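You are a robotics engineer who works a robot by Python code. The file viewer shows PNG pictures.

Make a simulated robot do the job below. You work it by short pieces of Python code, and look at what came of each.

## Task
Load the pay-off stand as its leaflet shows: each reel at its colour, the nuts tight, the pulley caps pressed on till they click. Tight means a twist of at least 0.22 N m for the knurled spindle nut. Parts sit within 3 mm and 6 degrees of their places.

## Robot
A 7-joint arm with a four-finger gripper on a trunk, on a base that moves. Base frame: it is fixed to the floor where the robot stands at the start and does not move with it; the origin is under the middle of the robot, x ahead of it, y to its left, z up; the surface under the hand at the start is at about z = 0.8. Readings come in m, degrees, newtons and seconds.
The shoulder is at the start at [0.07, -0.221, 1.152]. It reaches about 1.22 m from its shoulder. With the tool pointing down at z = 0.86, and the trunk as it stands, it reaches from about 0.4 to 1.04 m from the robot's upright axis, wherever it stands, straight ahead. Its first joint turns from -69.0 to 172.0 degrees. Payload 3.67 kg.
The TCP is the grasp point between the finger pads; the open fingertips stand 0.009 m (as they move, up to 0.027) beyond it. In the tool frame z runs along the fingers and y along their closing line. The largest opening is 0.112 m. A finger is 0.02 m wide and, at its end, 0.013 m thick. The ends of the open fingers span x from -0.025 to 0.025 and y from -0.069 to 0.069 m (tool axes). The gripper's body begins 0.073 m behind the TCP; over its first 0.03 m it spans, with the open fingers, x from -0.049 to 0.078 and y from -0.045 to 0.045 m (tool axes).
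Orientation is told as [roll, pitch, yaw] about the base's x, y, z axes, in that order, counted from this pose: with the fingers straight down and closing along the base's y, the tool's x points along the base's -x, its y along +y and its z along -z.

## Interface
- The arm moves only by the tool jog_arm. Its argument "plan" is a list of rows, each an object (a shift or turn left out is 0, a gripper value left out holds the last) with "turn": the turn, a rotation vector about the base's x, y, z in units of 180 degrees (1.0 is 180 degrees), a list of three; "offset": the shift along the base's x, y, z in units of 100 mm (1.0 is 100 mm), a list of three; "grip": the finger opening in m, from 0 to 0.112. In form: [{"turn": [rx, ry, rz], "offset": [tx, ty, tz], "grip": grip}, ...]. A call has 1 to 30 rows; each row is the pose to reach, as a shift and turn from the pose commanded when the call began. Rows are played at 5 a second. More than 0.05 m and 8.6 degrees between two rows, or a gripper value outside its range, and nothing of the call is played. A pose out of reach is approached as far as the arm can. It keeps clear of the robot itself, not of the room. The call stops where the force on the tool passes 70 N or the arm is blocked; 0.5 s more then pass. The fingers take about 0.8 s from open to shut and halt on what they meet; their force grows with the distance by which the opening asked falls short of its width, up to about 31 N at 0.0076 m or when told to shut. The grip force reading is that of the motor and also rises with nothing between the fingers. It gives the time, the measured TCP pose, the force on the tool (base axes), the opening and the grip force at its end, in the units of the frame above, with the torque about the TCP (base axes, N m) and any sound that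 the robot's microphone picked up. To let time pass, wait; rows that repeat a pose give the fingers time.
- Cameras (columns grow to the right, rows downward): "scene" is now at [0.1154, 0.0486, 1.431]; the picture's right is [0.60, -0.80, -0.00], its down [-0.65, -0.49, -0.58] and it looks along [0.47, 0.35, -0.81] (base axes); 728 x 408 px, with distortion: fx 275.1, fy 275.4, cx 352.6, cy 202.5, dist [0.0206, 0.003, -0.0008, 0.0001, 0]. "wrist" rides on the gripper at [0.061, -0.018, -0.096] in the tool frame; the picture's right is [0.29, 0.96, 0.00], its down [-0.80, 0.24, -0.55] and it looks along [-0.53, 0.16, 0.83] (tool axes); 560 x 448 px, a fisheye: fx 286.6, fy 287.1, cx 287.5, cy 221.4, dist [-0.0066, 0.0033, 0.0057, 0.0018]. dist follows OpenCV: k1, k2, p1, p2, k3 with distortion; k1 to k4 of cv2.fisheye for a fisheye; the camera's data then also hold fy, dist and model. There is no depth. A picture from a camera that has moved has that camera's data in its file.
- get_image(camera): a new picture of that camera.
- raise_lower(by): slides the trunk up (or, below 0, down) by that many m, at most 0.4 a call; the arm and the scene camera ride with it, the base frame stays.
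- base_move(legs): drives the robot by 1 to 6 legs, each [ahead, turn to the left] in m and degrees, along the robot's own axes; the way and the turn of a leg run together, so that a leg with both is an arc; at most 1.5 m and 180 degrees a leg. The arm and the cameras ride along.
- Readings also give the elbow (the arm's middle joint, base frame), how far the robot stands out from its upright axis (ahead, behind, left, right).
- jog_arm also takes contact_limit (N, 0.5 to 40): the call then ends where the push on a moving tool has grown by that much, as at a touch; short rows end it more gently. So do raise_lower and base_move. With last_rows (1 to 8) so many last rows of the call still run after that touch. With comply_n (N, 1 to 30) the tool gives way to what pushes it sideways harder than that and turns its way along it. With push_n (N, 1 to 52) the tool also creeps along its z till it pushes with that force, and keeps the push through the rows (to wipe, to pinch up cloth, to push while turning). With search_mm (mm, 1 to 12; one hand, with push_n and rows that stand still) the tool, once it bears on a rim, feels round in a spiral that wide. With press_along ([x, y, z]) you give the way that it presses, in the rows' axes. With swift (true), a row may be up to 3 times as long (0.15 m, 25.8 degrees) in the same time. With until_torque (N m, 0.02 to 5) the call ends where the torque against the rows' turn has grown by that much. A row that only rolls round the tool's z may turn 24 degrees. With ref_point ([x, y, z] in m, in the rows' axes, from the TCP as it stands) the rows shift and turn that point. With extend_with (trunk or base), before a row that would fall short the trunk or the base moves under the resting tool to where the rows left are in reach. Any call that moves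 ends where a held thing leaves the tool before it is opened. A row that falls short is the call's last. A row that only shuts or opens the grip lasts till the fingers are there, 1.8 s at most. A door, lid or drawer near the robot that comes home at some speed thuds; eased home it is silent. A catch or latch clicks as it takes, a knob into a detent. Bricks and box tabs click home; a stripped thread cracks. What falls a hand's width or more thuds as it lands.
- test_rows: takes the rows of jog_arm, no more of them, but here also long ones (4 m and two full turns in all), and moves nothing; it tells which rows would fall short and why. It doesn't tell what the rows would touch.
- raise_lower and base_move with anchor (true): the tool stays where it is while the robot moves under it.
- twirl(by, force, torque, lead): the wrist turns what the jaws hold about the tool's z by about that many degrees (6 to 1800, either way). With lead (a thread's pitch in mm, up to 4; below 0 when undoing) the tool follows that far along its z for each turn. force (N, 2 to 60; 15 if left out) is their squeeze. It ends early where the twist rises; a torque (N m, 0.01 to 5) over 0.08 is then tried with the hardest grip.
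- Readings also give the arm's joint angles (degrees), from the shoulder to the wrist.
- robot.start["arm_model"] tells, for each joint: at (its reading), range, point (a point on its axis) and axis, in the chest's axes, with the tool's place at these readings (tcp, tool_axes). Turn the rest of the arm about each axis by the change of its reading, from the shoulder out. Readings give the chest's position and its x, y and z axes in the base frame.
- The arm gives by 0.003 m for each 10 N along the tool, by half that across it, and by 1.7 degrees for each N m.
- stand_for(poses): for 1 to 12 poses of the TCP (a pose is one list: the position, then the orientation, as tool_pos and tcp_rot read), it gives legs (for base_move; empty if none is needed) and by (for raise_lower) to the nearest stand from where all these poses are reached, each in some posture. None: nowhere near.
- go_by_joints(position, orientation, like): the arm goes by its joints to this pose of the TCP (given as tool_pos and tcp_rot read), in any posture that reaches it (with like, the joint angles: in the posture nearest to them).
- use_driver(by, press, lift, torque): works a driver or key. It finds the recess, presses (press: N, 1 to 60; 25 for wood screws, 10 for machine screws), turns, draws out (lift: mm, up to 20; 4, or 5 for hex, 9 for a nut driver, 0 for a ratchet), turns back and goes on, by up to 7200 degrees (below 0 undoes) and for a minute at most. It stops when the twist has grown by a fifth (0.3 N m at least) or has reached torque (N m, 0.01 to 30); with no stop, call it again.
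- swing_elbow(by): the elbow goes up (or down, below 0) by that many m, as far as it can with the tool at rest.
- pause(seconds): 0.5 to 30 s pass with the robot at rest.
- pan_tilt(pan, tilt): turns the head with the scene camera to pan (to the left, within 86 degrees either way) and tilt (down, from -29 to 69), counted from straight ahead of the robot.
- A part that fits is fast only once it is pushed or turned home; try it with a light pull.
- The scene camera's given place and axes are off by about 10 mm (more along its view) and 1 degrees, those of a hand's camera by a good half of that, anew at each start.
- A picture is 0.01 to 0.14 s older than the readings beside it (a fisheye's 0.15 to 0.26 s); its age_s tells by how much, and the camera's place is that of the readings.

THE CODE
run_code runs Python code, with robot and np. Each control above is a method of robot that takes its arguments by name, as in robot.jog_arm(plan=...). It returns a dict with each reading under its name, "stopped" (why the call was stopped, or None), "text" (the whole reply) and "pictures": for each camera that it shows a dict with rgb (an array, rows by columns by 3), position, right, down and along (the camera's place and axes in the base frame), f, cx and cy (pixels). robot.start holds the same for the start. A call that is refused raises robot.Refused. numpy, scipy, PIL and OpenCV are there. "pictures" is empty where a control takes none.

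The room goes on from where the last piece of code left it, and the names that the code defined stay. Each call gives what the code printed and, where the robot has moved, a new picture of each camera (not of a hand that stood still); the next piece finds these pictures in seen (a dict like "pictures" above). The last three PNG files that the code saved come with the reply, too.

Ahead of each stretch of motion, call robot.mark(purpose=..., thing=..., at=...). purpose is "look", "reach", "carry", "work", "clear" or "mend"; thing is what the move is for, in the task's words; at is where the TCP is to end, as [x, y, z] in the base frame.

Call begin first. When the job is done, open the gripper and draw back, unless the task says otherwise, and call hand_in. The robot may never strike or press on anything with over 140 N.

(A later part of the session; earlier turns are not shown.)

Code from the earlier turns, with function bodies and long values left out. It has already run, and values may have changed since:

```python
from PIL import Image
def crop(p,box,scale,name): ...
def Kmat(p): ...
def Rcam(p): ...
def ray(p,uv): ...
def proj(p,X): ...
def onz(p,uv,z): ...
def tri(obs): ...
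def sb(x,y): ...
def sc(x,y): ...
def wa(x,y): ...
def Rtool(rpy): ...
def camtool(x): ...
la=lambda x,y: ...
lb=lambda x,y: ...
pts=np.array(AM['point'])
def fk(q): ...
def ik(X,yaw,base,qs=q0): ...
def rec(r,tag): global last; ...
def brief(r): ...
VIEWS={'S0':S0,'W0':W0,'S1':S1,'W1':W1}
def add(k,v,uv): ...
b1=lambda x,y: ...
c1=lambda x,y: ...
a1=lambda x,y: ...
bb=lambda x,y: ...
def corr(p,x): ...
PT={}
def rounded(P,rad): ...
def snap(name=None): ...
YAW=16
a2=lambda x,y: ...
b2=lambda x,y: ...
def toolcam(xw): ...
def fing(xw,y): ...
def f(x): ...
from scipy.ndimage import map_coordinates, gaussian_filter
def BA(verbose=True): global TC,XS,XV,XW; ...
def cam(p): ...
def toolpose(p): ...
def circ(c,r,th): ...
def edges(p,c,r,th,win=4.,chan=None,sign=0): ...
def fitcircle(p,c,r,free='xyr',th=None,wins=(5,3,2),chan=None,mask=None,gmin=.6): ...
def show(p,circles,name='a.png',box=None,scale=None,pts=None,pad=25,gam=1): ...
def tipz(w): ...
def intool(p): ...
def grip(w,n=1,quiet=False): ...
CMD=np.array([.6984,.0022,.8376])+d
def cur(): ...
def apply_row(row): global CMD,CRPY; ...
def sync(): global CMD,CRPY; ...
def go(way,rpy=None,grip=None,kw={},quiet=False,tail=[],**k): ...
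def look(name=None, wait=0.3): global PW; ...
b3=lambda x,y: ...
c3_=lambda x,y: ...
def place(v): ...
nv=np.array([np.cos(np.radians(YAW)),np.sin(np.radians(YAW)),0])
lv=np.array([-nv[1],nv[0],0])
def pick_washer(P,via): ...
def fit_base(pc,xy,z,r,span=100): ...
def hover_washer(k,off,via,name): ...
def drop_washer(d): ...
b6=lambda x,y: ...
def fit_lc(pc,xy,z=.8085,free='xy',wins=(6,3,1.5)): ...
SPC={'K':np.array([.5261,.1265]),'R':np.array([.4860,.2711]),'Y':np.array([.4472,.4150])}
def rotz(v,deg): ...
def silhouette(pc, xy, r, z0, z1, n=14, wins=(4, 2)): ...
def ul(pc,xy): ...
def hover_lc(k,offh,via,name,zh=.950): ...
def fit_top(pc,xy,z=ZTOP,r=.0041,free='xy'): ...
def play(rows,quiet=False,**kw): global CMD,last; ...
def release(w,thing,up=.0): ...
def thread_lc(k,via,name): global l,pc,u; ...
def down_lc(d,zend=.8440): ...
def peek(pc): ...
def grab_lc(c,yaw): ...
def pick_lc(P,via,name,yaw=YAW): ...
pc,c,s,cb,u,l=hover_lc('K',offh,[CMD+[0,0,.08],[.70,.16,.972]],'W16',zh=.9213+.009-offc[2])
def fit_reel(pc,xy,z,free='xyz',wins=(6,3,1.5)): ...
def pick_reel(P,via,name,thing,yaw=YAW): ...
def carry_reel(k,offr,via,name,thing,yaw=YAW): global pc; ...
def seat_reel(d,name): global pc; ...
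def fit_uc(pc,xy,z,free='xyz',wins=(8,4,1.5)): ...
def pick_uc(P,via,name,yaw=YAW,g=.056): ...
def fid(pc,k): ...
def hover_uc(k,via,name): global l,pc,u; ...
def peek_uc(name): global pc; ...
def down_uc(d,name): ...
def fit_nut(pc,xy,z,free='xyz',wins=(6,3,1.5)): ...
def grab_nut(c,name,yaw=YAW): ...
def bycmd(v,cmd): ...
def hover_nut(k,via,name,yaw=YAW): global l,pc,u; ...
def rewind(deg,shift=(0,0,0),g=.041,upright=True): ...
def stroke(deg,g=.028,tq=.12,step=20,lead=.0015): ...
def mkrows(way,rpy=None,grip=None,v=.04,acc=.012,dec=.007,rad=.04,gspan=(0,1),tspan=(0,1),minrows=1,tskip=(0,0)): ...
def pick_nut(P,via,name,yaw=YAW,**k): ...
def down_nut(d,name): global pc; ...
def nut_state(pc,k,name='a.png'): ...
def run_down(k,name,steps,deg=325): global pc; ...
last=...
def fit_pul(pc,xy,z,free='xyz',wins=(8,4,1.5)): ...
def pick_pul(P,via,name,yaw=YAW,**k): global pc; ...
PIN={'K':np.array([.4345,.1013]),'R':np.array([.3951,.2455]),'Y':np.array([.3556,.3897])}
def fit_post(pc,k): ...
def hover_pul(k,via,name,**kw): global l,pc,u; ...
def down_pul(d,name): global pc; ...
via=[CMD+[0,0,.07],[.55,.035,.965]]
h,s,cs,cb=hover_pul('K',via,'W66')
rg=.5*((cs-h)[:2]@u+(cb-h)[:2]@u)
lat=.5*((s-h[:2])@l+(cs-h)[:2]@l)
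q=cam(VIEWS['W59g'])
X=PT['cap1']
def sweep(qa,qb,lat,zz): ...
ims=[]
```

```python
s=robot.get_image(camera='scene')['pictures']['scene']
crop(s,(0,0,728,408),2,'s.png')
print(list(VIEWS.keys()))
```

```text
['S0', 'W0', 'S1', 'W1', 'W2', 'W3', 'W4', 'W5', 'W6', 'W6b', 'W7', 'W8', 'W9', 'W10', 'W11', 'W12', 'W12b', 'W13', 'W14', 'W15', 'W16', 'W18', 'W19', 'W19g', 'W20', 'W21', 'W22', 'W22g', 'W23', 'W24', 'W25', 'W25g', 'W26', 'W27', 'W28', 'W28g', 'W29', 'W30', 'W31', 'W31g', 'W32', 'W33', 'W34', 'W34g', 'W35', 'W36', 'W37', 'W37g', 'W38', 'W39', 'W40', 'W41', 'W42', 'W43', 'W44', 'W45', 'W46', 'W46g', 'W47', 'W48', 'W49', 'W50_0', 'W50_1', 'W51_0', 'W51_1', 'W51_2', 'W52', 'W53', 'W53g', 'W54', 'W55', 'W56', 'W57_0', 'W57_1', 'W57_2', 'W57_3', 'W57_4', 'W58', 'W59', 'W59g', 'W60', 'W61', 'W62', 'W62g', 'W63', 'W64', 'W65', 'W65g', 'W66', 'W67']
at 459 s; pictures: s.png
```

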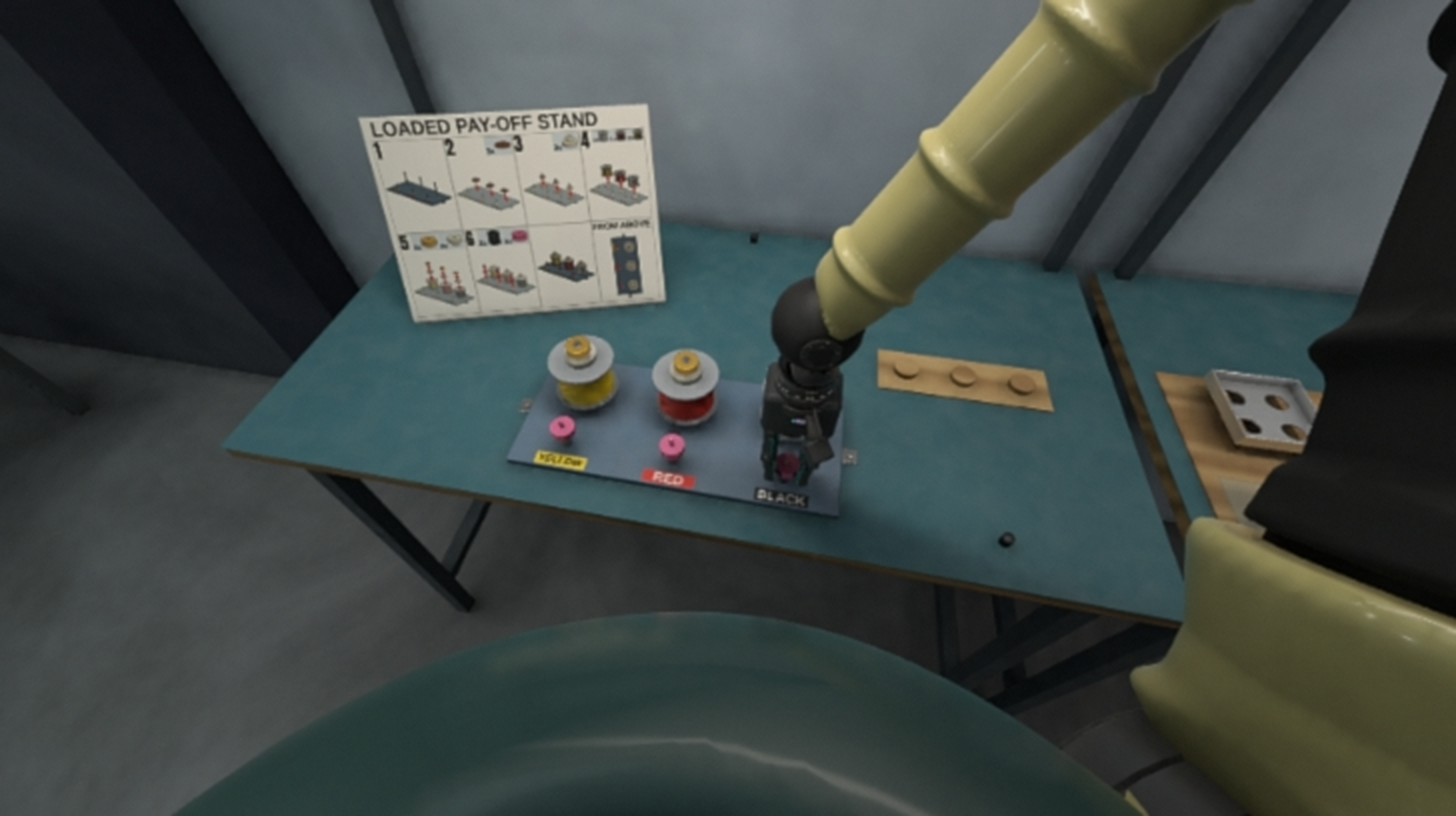

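```python
release(.044,'pulley')
c=PT['cap1']
robot.mark(purpose='reach',thing='pulley cap',at=[c[0],c[1],.83])
r=go([[CMD[0],CMD[1],.968],[.62,.131,.968],[c[0],c[1],.90],[c[0],c[1],.865]],16,grip=.034,gspan=(.3,.8))
pc=look('W68',wait=0);print(pc['dev'],pc['rpy'])
print(show(pc,[([c[0],c[1],.811],.0073),([c[0],c[1],.799],.0073)],'a.png',pad=35,gam=.6))
```

```text
{'stopped': None, 'time': 463.6, 'tool_pos': [0.7449, 0.1436, 0.8655], 'tcp_rot': [0.1, 0.0, 15.8], 'force': [-0.2, 0.4, 0.6], 'torque': [-0.02, -0.01, 0.03], 'gripper_width': 0.0343, 'finger_force': 0.0, 'joint angles': [126.0, 33.8, 26.0, 99.1, -59.1, -49.0, 53.3]}
   cmd [0.7431 0.1443 0.865 ] dev [ 1.834  -0.7098  0.5   ]
[ 0.0005 -0.0017 -0.0007] [ 0.145  -0.0432 15.8808]
((239, 115, 335, 217), 9)
at 464 s; pictures: scene, wrist, a.png
```

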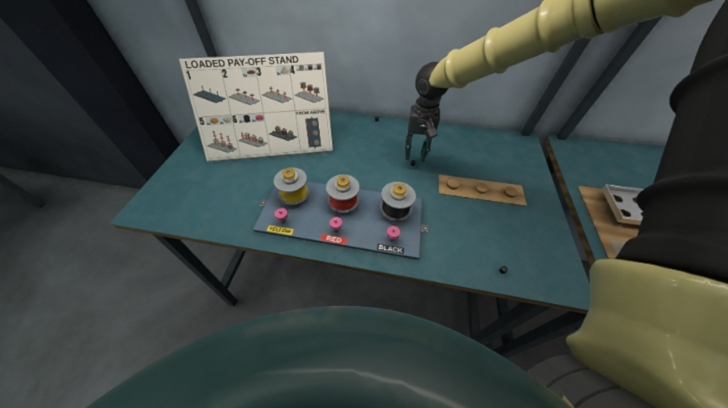

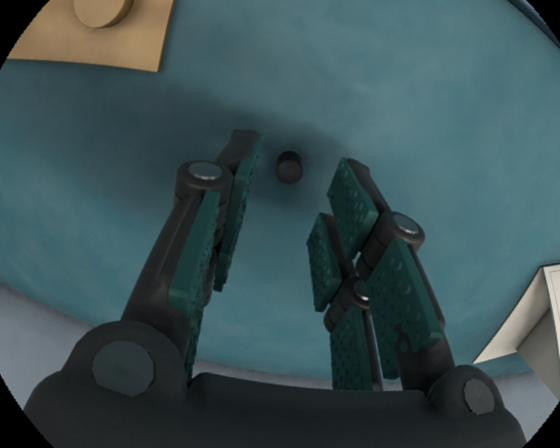

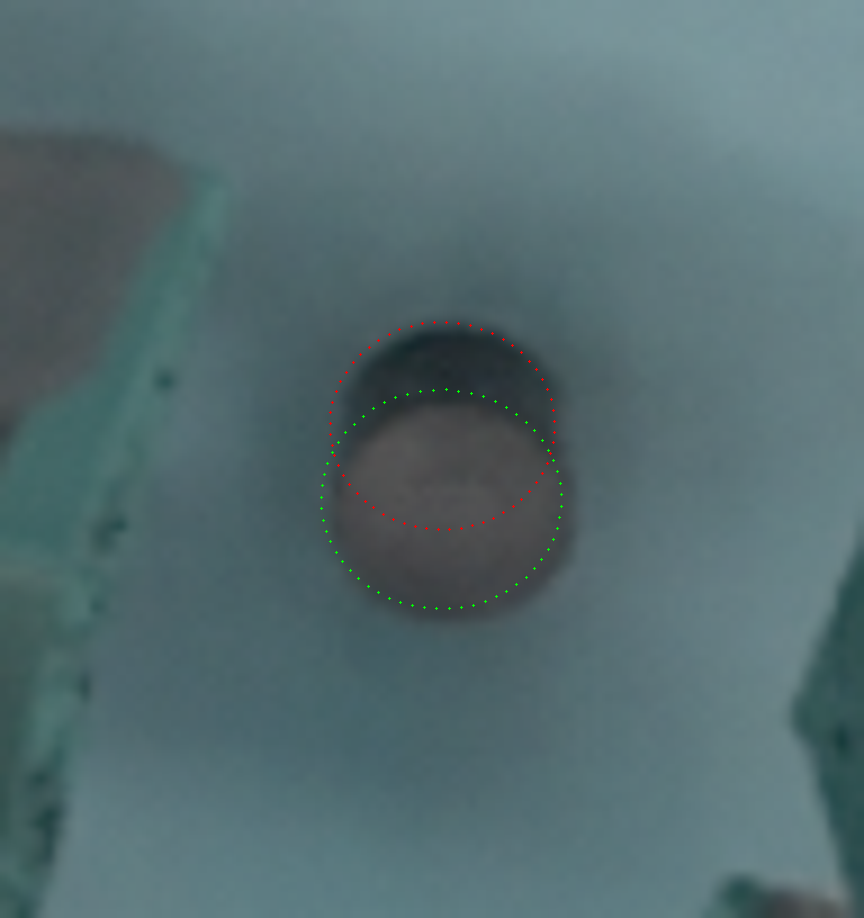

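```python
def fit_cap(pc,xy,z=.811,r=.0073,free='xyr'):
    c,rr,i=fitcircle(pc,[xy[0],xy[1],z],r,free='xy',wins=(5,3),chan=None,gmin=.5)
    c,rr,i=fitcircle(pc,c,r,free=free,wins=(2,1.5),chan=None,gmin=.5)
    print('cap',c,rr,i['n'],i['med']);return c,rr,i
c1,r1,i=fit_cap(pc,[c[0]+.001,c[1]+.0005])
print(silhouette(pc,c1[:2],r1,.801,.809))
show(pc,[(c1,r1),([c1[0],c1[1],.799],r1)],'a.png',pad=15,gam=.6,pts=i['E'])
print([ (w,round(tipz(w),4)) for w in (.0,.01,.014,.027,.034)])
```

```text
cap [0.7437 0.1455 0.811 ] 0.00738824516377886 73 0.34
(array([0.7437, 0.1455]), np.float64(0.007534053045473205), array([0.0001, 0.0002]))
[(0.0, np.float64(0.0254)), (0.01, np.float64(0.0264)), (0.014, np.float64(0.0266)), (0.027, np.float64(0.027)), (0.034, np.float64(0.0269))]
at 464 s; pictures: a.png
```

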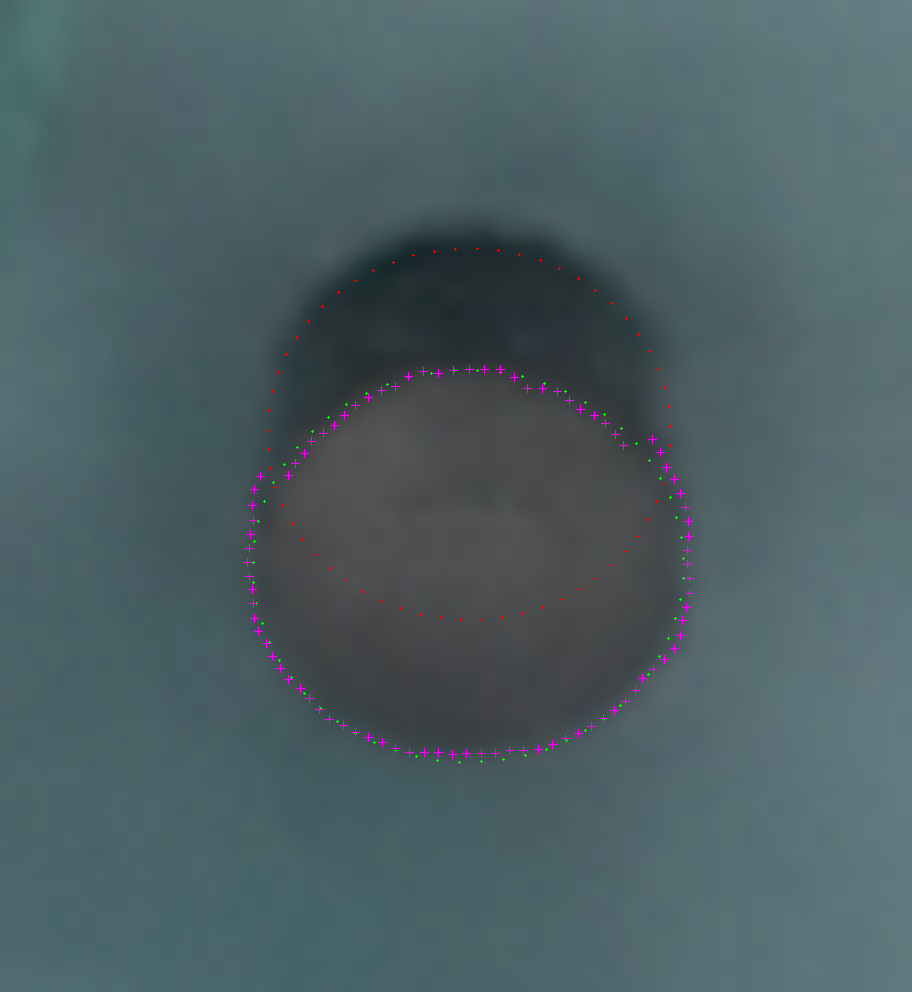

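```python
robot.mark(purpose='reach',thing='pulley cap',at=[c1[0],c1[1],.829])
r=go([[c1[0],c1[1],.829]],16,grip=.026,tail=[.007])
print(r['force'],r['torque'])
pc=look('W68g',wait=.3);print(pc['dev'],pc['rpy'])
print(show(pc,[([c1[0],c1[1],.812],.0075),([c1[0],c1[1],.799],.0075)],'a.png',pad=45,gam=.55))
```

```text
{'stopped': None, 'time': 465.5, 'tool_pos': [0.7425, 0.1446, 0.8291], 'tcp_rot': [0.1, 0.1, 15.7], 'force': [-0.7, 0.0, -0.1], 'torque': [0.01, -0.03, -0.01], 'gripper_width': 0.0104, 'finger_force': 17.5, 'joint angles': [122.8, 33.0, 25.6, 98.3, -60.3, -46.3, 54.1]}
   cmd [0.7437 0.1455 0.829 ] dev [-1.1774 -0.8968  0.1   ]
[-0.7, 0.0, -0.1] [0.01, -0.03, -0.01]
[-0.001  -0.0004 -0.0011] [ 0.1046  0.0449 15.9368]
((224, 131, 349, 264), 7)
at 466 s; pictures: scene, wrist, a.png
```

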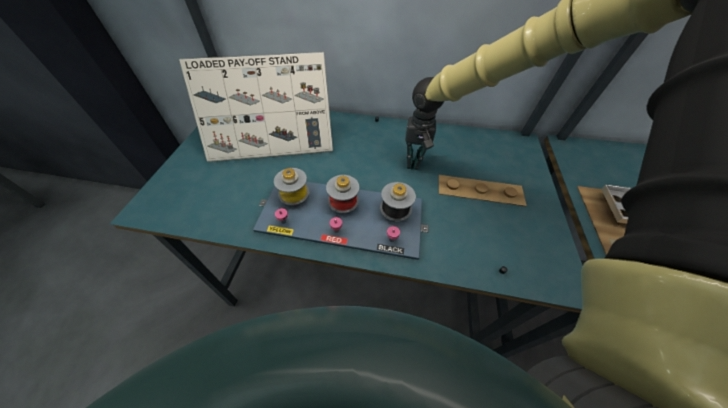

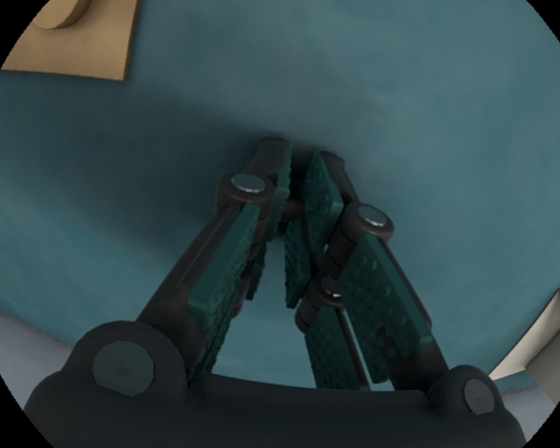

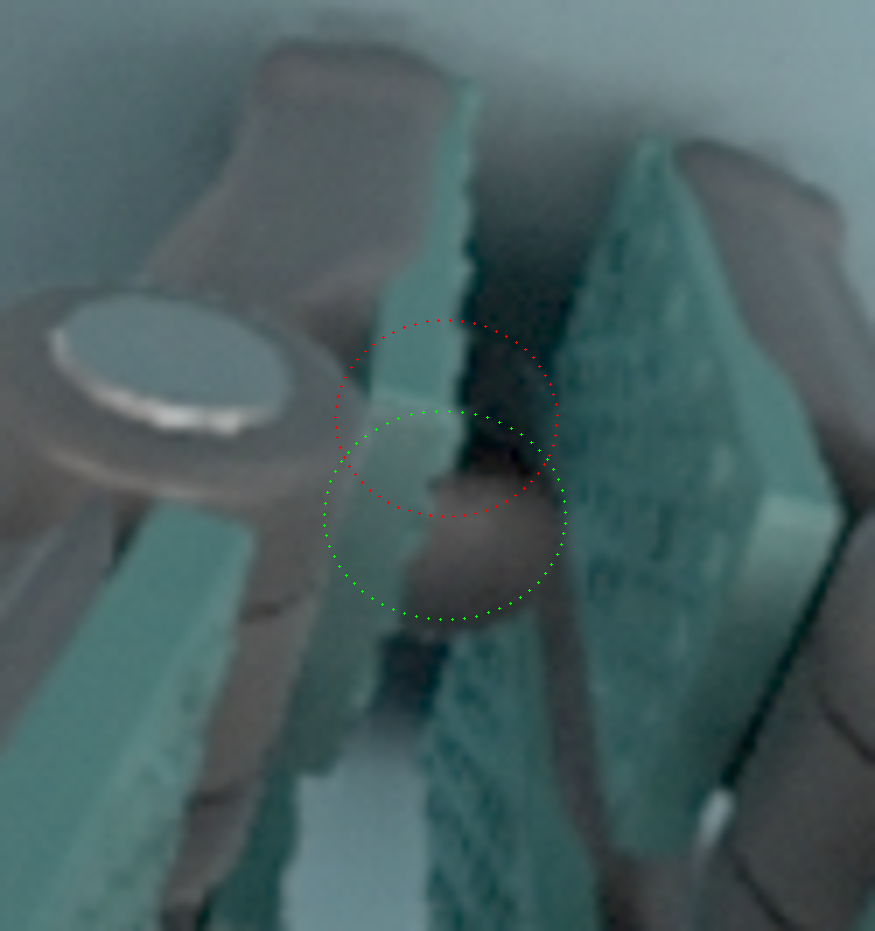

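```python
pc=look('W68h',wait=0)
print(show(pc,[([c1[0],c1[1],.812],.0075),([c1[0],c1[1],.799],.0075)],'a.png',pad=12,gam=.4))
a=np.asarray(pc['rgb']).astype(float)
sub=a[165:232,262:315]
sub=np.clip((sub/70)**.7*255,0,255).astype(np.uint8)
Image.fromarray(sub).resize((sub.shape[1]*14,sub.shape[0]*14),Image.BICUBIC).save('b.png')
s=robot.get_image(camera='scene')['pictures']['scene'];crop(s,(390,130,440,180),16,'s.png')
```

```text
((257, 164, 316, 231), 14)
at 466 s; pictures: a.png, b.png, s.png
```

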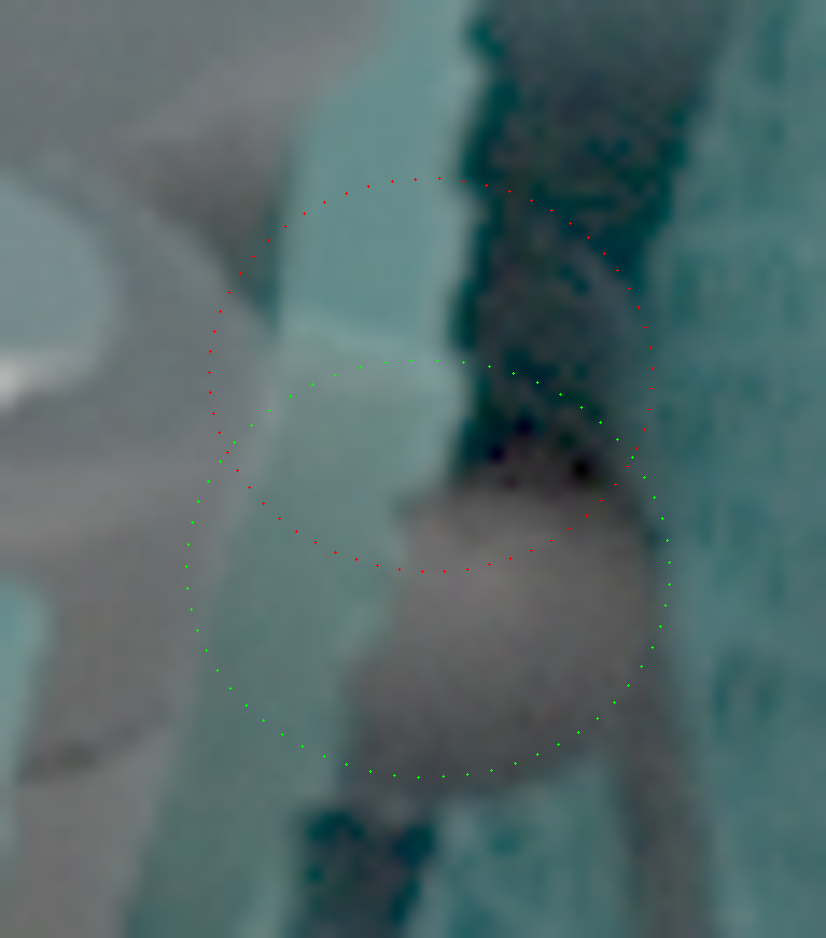

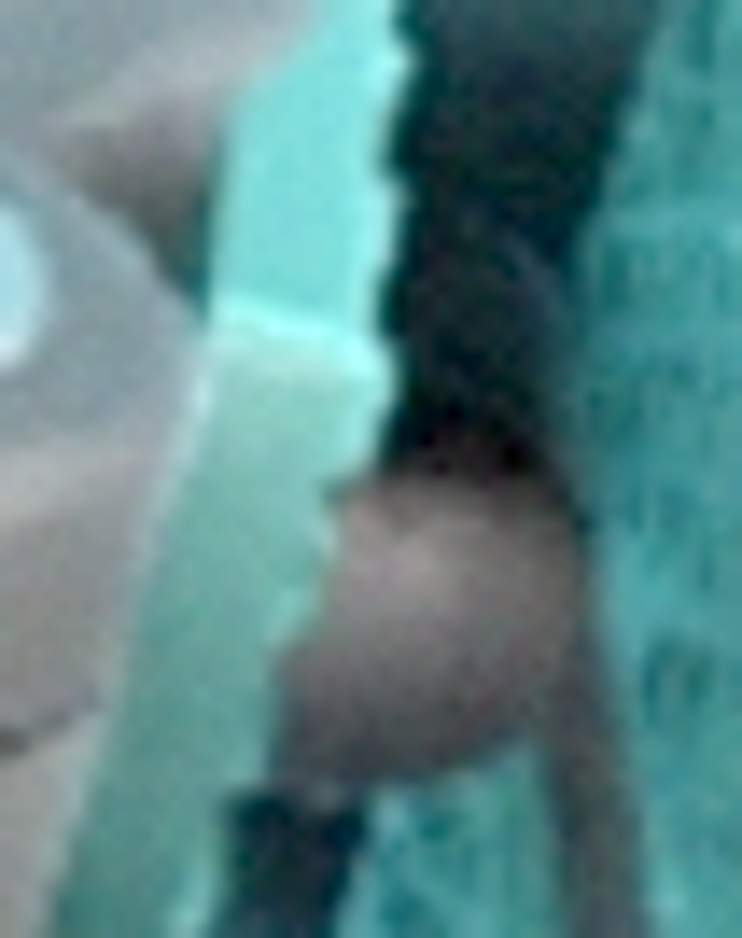

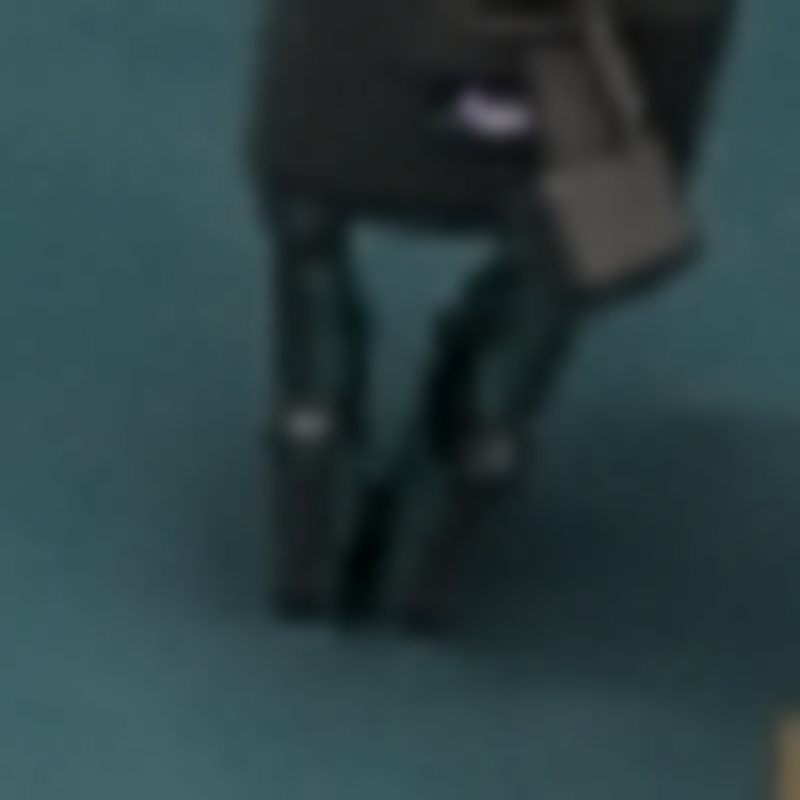

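```python
p=np.array(PIN['R'])+[.0002,.0005]
robot.mark(purpose='carry',thing='pulley cap',at=[p[0],p[1],.885])
r=go([[CMD[0],CMD[1],.90],[.62,.175,.968],[p[0],p[1],.968],[p[0],p[1],.903]],16,rad=.035)
pc=look('W69',wait=0);print(pc['dev'],pc['rpy'])
print(show(pc,[([p[0],p[1],.8505],.016),([p[0],p[1],.8505],.003),([p[0],p[1],.86],.002)],'a.png',pad=35,gam=.6))
```

```text
{'stopped': None, 'time': 469.2, 'tool_pos': [0.3944, 0.2455, 0.9013], 'tcp_rot': [-0.1, -0.1, 15.8], 'force': [-0.5, -0.5, -0.7], 'torque': [0.01, 0.01, 0.04], 'gripper_width': 0.0104, 'finger_force': 16.9, 'joint angles': [138.2, 9.1, 33.3, 128.6, -60.3, -32.6, 94.1]}
   cmd [0.3953 0.246  0.903 ] dev [-0.9 -0.5 -1.7]
[-0.0008  0.0006 -0.    ] [-0.1618 -0.0163 15.9495]
((223, 108, 352, 232), 7)
at 469 s; pictures: scene, wrist, a.png
```

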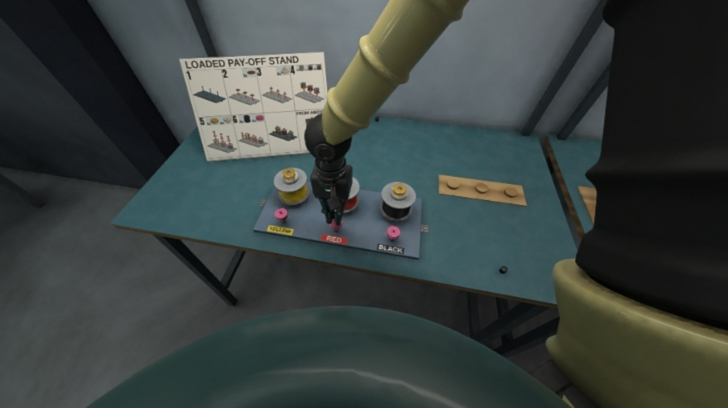

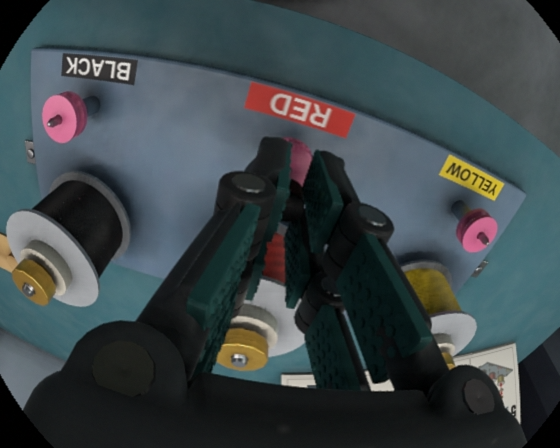

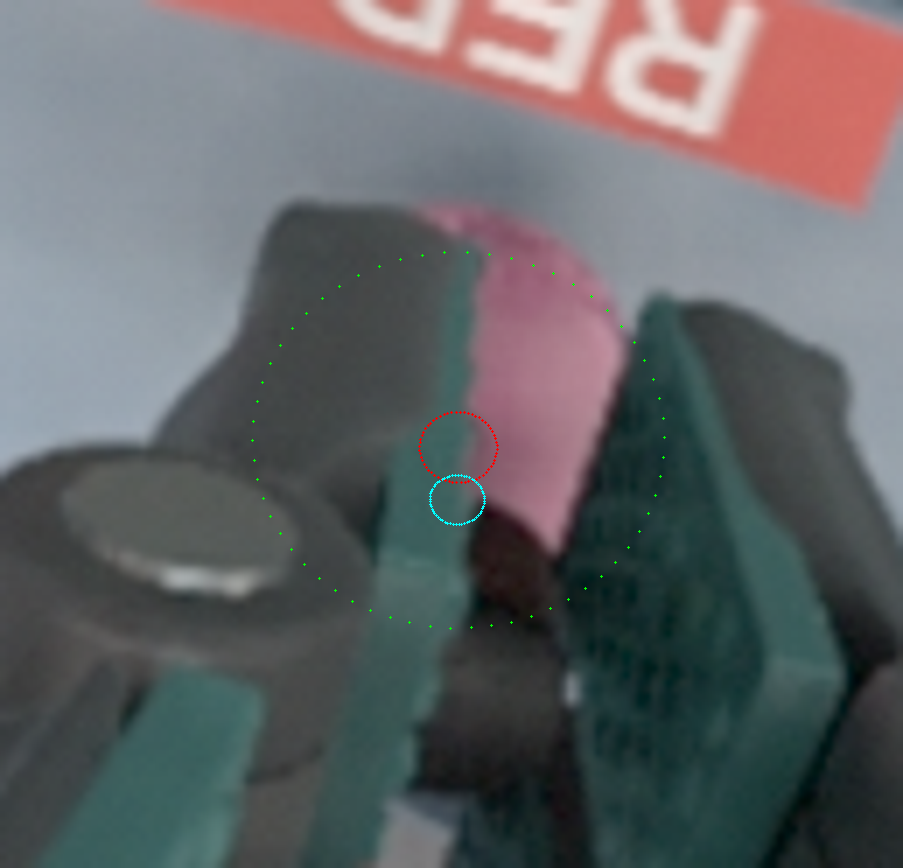

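```python
for k in 'KY':
    c_,h_,i=fit_pul(pc,PIN[k],.8505,free='xy');print(k,(c_[:2]-PIN[k])*1000)
c_,r_,i=fitcircle(pc,[*SPC['R'],.9133],.004,free='xy',wins=(4,2));print('spindle top',(c_[:2]-SPC['R'])*1000,i['n'])
cs=c_
th=np.radians(np.linspace(16+180-62,16+180+18,40))
for zb in (.838,.8385,.839):
    c_,r_,i=fitcircle(pc,[p[0],p[1],zb],.016,free='xy',th=th,wins=(4,2),chan=[.9,-.4,-.2]);print('arc',zb,(c_[:2]-PIN['R'])*1000,i['n'],i['med'])
show(pc,[(c_,.016),([c_[0],c_[1],.8505],.016),([c_[0],c_[1],.8505],.003),([*CMD[:2],CMD[2]-.030],.0075),([*CMD[:2],CMD[2]-.017],.0075)],'a.png',pad=10,gam=.6,pts=i['E'])
show(pc,[(cs,.004)],'b.png',pad=30)
print(SPC,PIN)
```

```text
pulley [0.4355 0.1012 0.8505] 90 0.08 hole [0.4354 0.1012 0.8505] 63 0.07
K [ 0.9516 -0.1409]
pulley [0.3569 0.3881 0.8505] 88 0.12 hole [0.3569 0.3882 0.8505] 64 0.08
Y [ 1.338  -1.5605]
spindle top [ 1.7482 -0.3556] 70
arc 0.838 [ 0.9364 -0.9211] 34 0.24
arc 0.8385 [ 0.8116 -1.019 ] 34 0.23
arc 0.839 [ 0.6887 -1.1208] 33 0.23
{'K': array([0.5261, 0.1265]), 'R': array([0.486 , 0.2711]), 'Y': array([0.4472, 0.415 ])} {'K': array([0.4345, 0.1013]), 'R': array([0.3951, 0.2455]), 'Y': array([0.3556, 0.3897])}
at 469 s; pictures: a.png, b.png
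```

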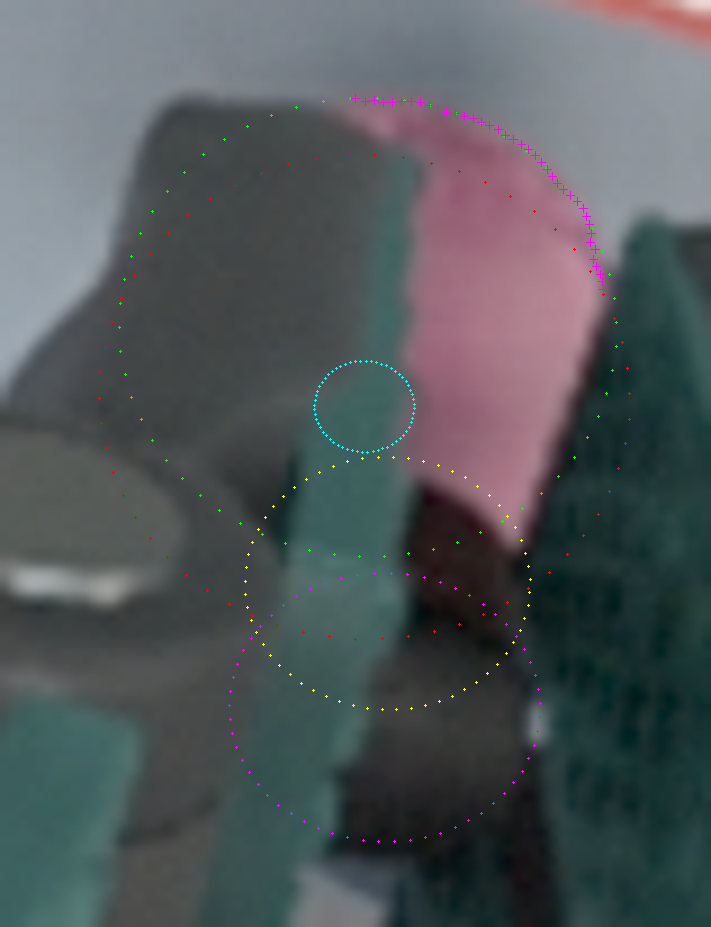

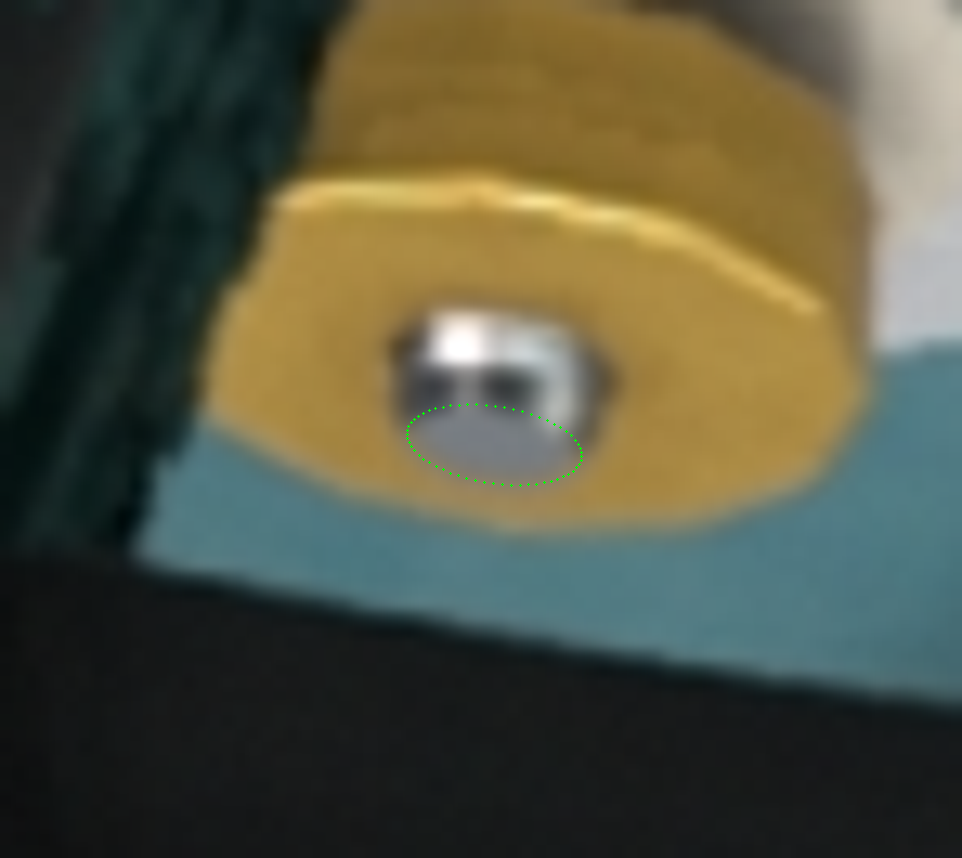

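```python
a=np.array([.3958,.2450])
robot.mark(purpose='carry',thing='pulley cap',at=[a[0],a[1],.881])
rows=[{'offset':[*((a-CMD[:2])*10),(z-CMD[2])*10]} for z in (.897,.893,.8905,.888,.886,.884,.882,.880)]
r=play(rows,contact_limit=4);print(r['text'])
```

```text
{'stopped': "stopped in row 7: the force on the tool changed by as much as was asked; the commanded pose now lies on the row's line, as far along as the tool got", 'time': 471.1, 'tool_pos': [0.3944, 0.2446, 0.8864], 'tcp_rot': [-0.1, -0.1, 15.8], 'force': [-0.2, 1.3, -1.0], 'torque': [0.04, 0.0, 0.02], 'gripper_width': 0.0104, 'finger_force': 17.2, 'joint angles': [137.2, 7.5, 31.9, 128.6, -61.5, -30.2, 95.1]}
   cmd [0.3958 0.245  0.8864] dev [-1.4 -0.4  0. ]
time: 471.1
tool_pos: [0.3944, 0.2446, 0.8864]
tcp_rot: [-0.1, -0.1, 15.8]
force: [-0.2, 1.3, -1.0]
torque: [0.04, 0.0, 0.02]
gripper_width: 0.0104
finger_force: 17.2
joint angles: [137.2, 7.5, 31.9, 128.6, -61.5, -30.2, 95.1]
elbow: [0.4555, -0.0071, 1.5126]
joints allow a turn about the tool's z of: [130.0, -280.0]
trunk travel left (down, up): [-0.603, 0.237]
robot x, y, heading: [-0.0646, -0.0189, 32.8]
stands out: [0.583, 0.28, 0.3, 0.358]
chest position: [-0.0653, -0.0191, 1.1552]
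chest axes: [[0.841, 0.541, -0.0002], [-0.541, 0.841, 0.0001], [0.0002, 0.0, 1.0]]
head pan, tilt: [-5.9, 52.1]
stopped in row 7: the force on the tool changed by as much as was asked; the commanded pose now lies on the row's line, as far along as the tool got
at 471 s; pictures: scene, wrist
```

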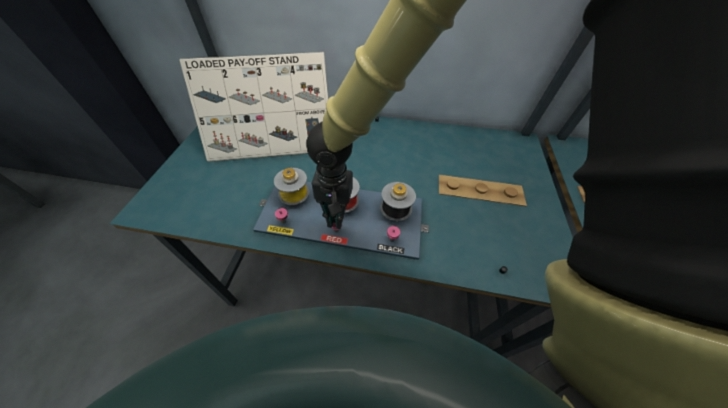

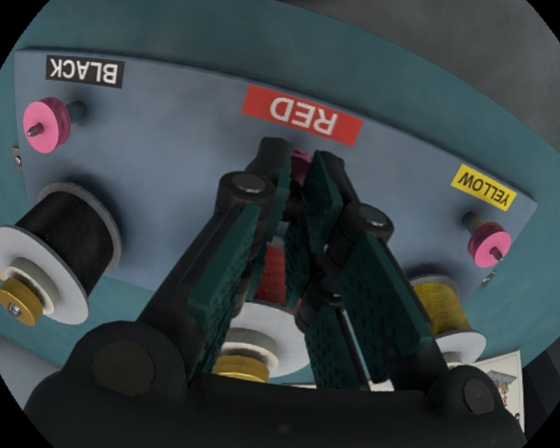

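```python
pc=look('W70',wait=0);print(pc['dev'])
o=[]
for k in 'KY':
    c_,h_,i=fit_pul(pc,PIN[k],.8505,free='xyz');o.append(c_)
print('mid',(o[0]+o[1])/2,'CMD',CMD)
show(pc,[([*CMD[:2],.8505],.016),([*CMD[:2],CMD[2]-.029],.0075),([*CMD[:2],CMD[2]-.017],.0075)],'a.png',pad=10,gam=.5)
```

```text
[-0.0015  0.0006 -0.0022]
pulley [0.4352 0.1008 0.8515] 90 0.1 hole [0.4352 0.101  0.8515] 61 0.28
pulley [0.3565 0.3886 0.8521] 84 0.13 hole [0.3567 0.3886 0.8521] 68 0.05
mid [0.3959 0.2447 0.8518] CMD [0.3958 0.245  0.8864]
at 471 s; pictures: a.png
```

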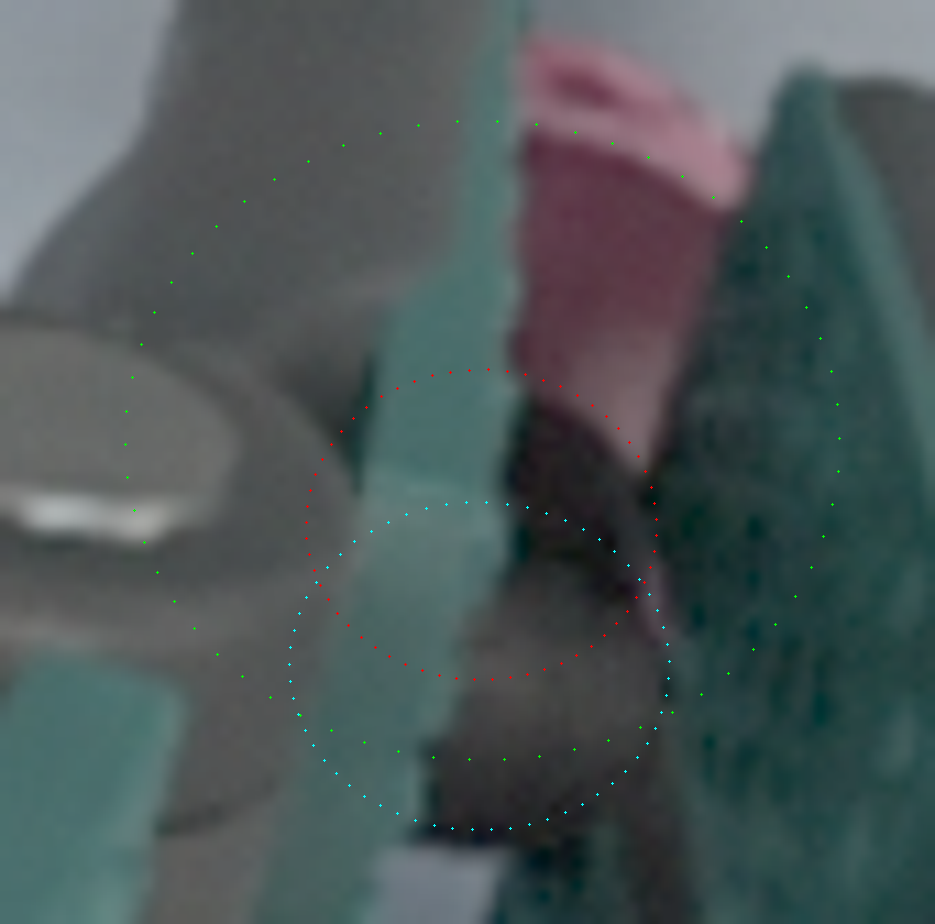

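```python
robot.mark(purpose='work',thing='pulley cap',at=[CMD[0],CMD[1],.880])
rows=[{'offset':[0,0,-dz*10],'grip':.004} for dz in (.001,.003,.005,.007,.009,.011,.013,.015)]
r=play(rows,contact_limit=22);print(r['text'])
```

```text
{'stopped': "stopped in row 8: the force on the tool changed by as much as was asked; the commanded pose now lies on the row's line, as far along as the tool got", 'time': 473.4, 'tool_pos': [0.3947, 0.2454, 0.8809], 'tcp_rot': [0.1, -0.1, 15.9], 'force': [-3.5, 3.0, 0.6], 'torque': [0.01, 0.05, 0.0], 'gripper_width': 0.0104, 'finger_force': 18.2, 'joint angles': [137.0, 6.8, 31.3, 128.5, -61.5, -29.0, 95.3]}
   cmd [0.3958 0.245  0.8809] dev [-1.1  0.4  0. ]
time: 473.4
tool_pos: [0.3947, 0.2454, 0.8809]
tcp_rot: [0.1, -0.1, 15.9]
force: [-3.5, 3.0, 0.6]
torque: [0.01, 0.05, 0.0]
gripper_width: 0.0104
finger_force: 18.2
joint angles: [137.0, 6.8, 31.3, 128.5, -61.5, -29.0, 95.3]
elbow: [0.4536, 0.0002, 1.5125]
joints allow a turn about the tool's z of: [130.0, -280.0]
trunk travel left (down, up): [-0.603, 0.237]
robot x, y, heading: [-0.0646, -0.0189, 32.8]
stands out: [0.583, 0.28, 0.3, 0.352]
chest position: [-0.0658, -0.0185, 1.1547]
chest axes: [[0.8409, 0.5411, -0.0001], [-0.5411, 0.8409, -0.0004], [-0.0001, 0.0004, 1.0]]
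head pan, tilt: [-5.9, 52.1]
heard: snap
stopped in row 8: the force on the tool changed by as much as was asked; the commanded pose now lies on the row's line, as far along as the tool got
at 473 s; pictures: scene, wrist
```

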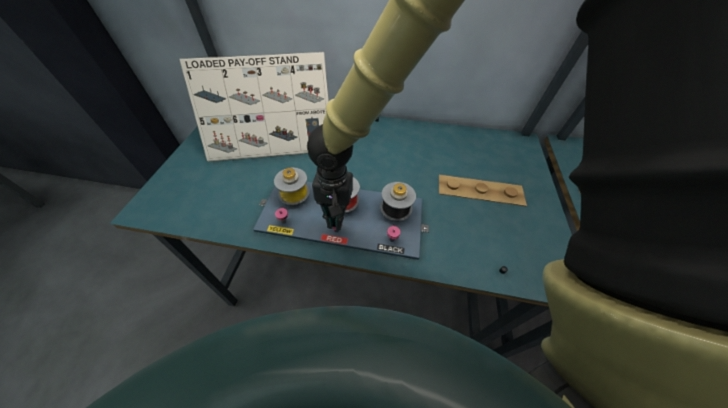

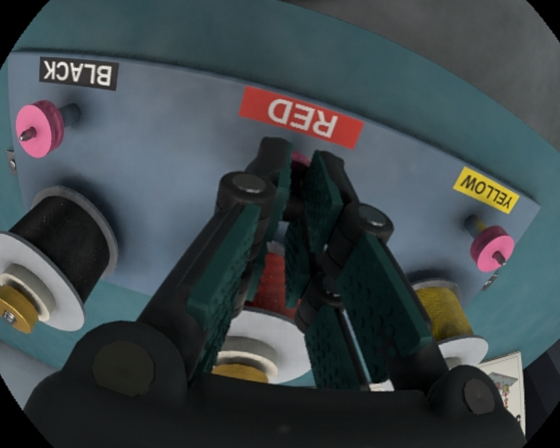

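```python
robot.mark(purpose='work',thing='pulley cap',at=[CMD[0],CMD[1],CMD[2]+.001])
rows=[{'offset':[0,0,dz*10]} for dz in (.0006,.0012,.0018)]
r=play(rows,contact_limit=4);print(r['text'])
```

```text
{'stopped': "stopped in row 3: the force on the tool changed by as much as was asked; the commanded pose now lies on the row's line, as far along as the tool got", 'time': 474.6, 'tool_pos': [0.3948, 0.2454, 0.8808], 'tcp_rot': [0.1, 0.1, 15.8], 'force': [-3.7, 5.0, 0.4], 'torque': [0.03, 0.12, -0.02], 'gripper_width': 0.0104, 'finger_force': 18.2, 'joint angles': [136.9, 6.9, 31.3, 128.5, -61.4, -29.2, 95.1]}
   cmd [0.3958 0.245  0.8808] dev [-1.   0.4  0. ]
time: 474.6
tool_pos: [0.3948, 0.2454, 0.8808]
tcp_rot: [0.1, 0.1, 15.8]
force: [-3.7, 5.0, 0.4]
torque: [0.03, 0.12, -0.02]
gripper_width: 0.0104
finger_force: 18.2
joint angles: [136.9, 6.9, 31.3, 128.5, -61.4, -29.2, 95.1]
elbow: [0.4506, -0.0033, 1.5139]
joints allow a turn about the tool's z of: [130.0, -280.0]
trunk travel left (down, up): [-0.603, 0.237]
robot x, y, heading: [-0.0646, -0.0189, 32.8]
stands out: [0.584, 0.28, 0.3, 0.353]
chest position: [-0.0656, -0.0187, 1.1549]
chest axes: [[0.841, 0.541, -0.0002], [-0.541, 0.841, -0.0001], [0.0001, 0.0002, 1.0]]
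head pan, tilt: [-5.9, 52.1]
stopped in row 3: the force on the tool changed by as much as was asked; the commanded pose now lies on the row's line, as far along as the tool got
at 475 s; pictures: scene, wrist
```

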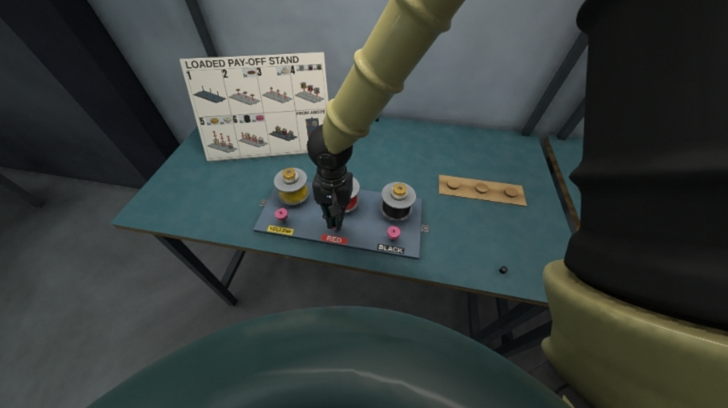

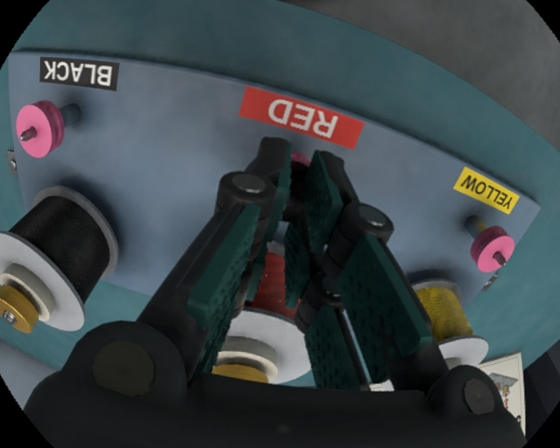

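```python
import inspect
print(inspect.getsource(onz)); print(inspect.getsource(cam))
best=[]
for n,p_ in VIEWS.items():
    if n[0]!='W': continue
    try:
        q=cam(p_);u=proj(q,np.array([PT['cap2']]))[0];d=np.linalg.norm(q['position']-PT['cap2'])
        if 30<u[0]<530 and 20<u[1]<380 and (PT['cap2']-q['position'])@q['along']>0: best.append((round(d,3),n,u.round()))
    except Exception as e: pass
best.sort(key=lambda t:t[0]);print(best[:10])
n=best[0][1];q=cam(VIEWS[n])
pts=[np.r_[nv[:2]*d+lv[:2]*l,.799] for d in (1.0,1.01) for l in np.arange(-.1,.25,.02)]
Image.fromarray(np.asarray(q['rgb'])).save('b.png')
print(show(q,[([*PT['cap2'][:2],.811],.0075)],'a.png',pad=90,pts=proj(q,np.array(pts)),gam=.7), nv, lv)
```

```text
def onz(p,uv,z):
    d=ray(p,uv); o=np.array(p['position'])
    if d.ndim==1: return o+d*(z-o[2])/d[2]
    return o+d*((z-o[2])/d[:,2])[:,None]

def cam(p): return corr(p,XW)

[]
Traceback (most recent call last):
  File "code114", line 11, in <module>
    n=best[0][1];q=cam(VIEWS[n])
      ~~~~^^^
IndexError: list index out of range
at 475 s; pictures: none, as the robot has not moved
```

```python
best=[]
for n,p_ in VIEWS.items():
    if n[0]!='W': continue
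    q=cam(p_);u=np.reshape(proj(q,np.array([PT['cap2']])),-1);d=np.linalg.norm(q['position']-PT['cap2'])
    if 30<u[0]<530 and 20<u[1]<400 and (PT['cap2']-q['position'])@q['along']>0: best.append((round(d,3),n,u.round()))
best.sort(key=lambda t:t[0]);print(best[:14])
n=best[0][1];q=cam(VIEWS[n])
pts=[np.r_[nv[:2]*d+lv[:2]*l,.799] for d in (1.0,1.01) for l in np.arange(-.1,.25,.02)]
Image.fromarray(np.asarray(q['rgb'])).save('b.png')
print(show(q,[([*PT['cap2'][:2],.811],.0075)],'a.png',pad=90,pts=proj(q,np.array(pts)),gam=.7), nv, lv)
```

```text
[(np.float64(0.192), 'W62g', array([110., 275.])), (np.float64(0.202), 'W11', array([334., 269.])), (np.float64(0.212), 'W62', array([133., 246.])), (np.float64(0.235), 'W15', array([442., 270.])), (np.float64(0.246), 'W7', array([166., 291.])), (np.float64(0.276), 'W6', array([285., 336.])), (np.float64(0.276), 'W6b', array([285., 336.])), (np.float64(0.277), 'W46g', array([499., 321.])), (np.float64(0.291), 'W46', array([485., 292.])), (np.float64(0.327), 'W31g', array([442., 366.])), (np.float64(0.335), 'W59', array([288., 380.])), (np.float64(0.342), 'W31', array([432., 338.])), (np.float64(0.357), 'W68', array([357., 377.])), (np.float64(0.412), 'W37', array([230., 392.]))]
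((9, 177, 210, 374), 4) [0.9613 0.2756 0.    ] [-0.2756  0.9613  0.    ]
at 475 s; pictures: b.png, a.png
```

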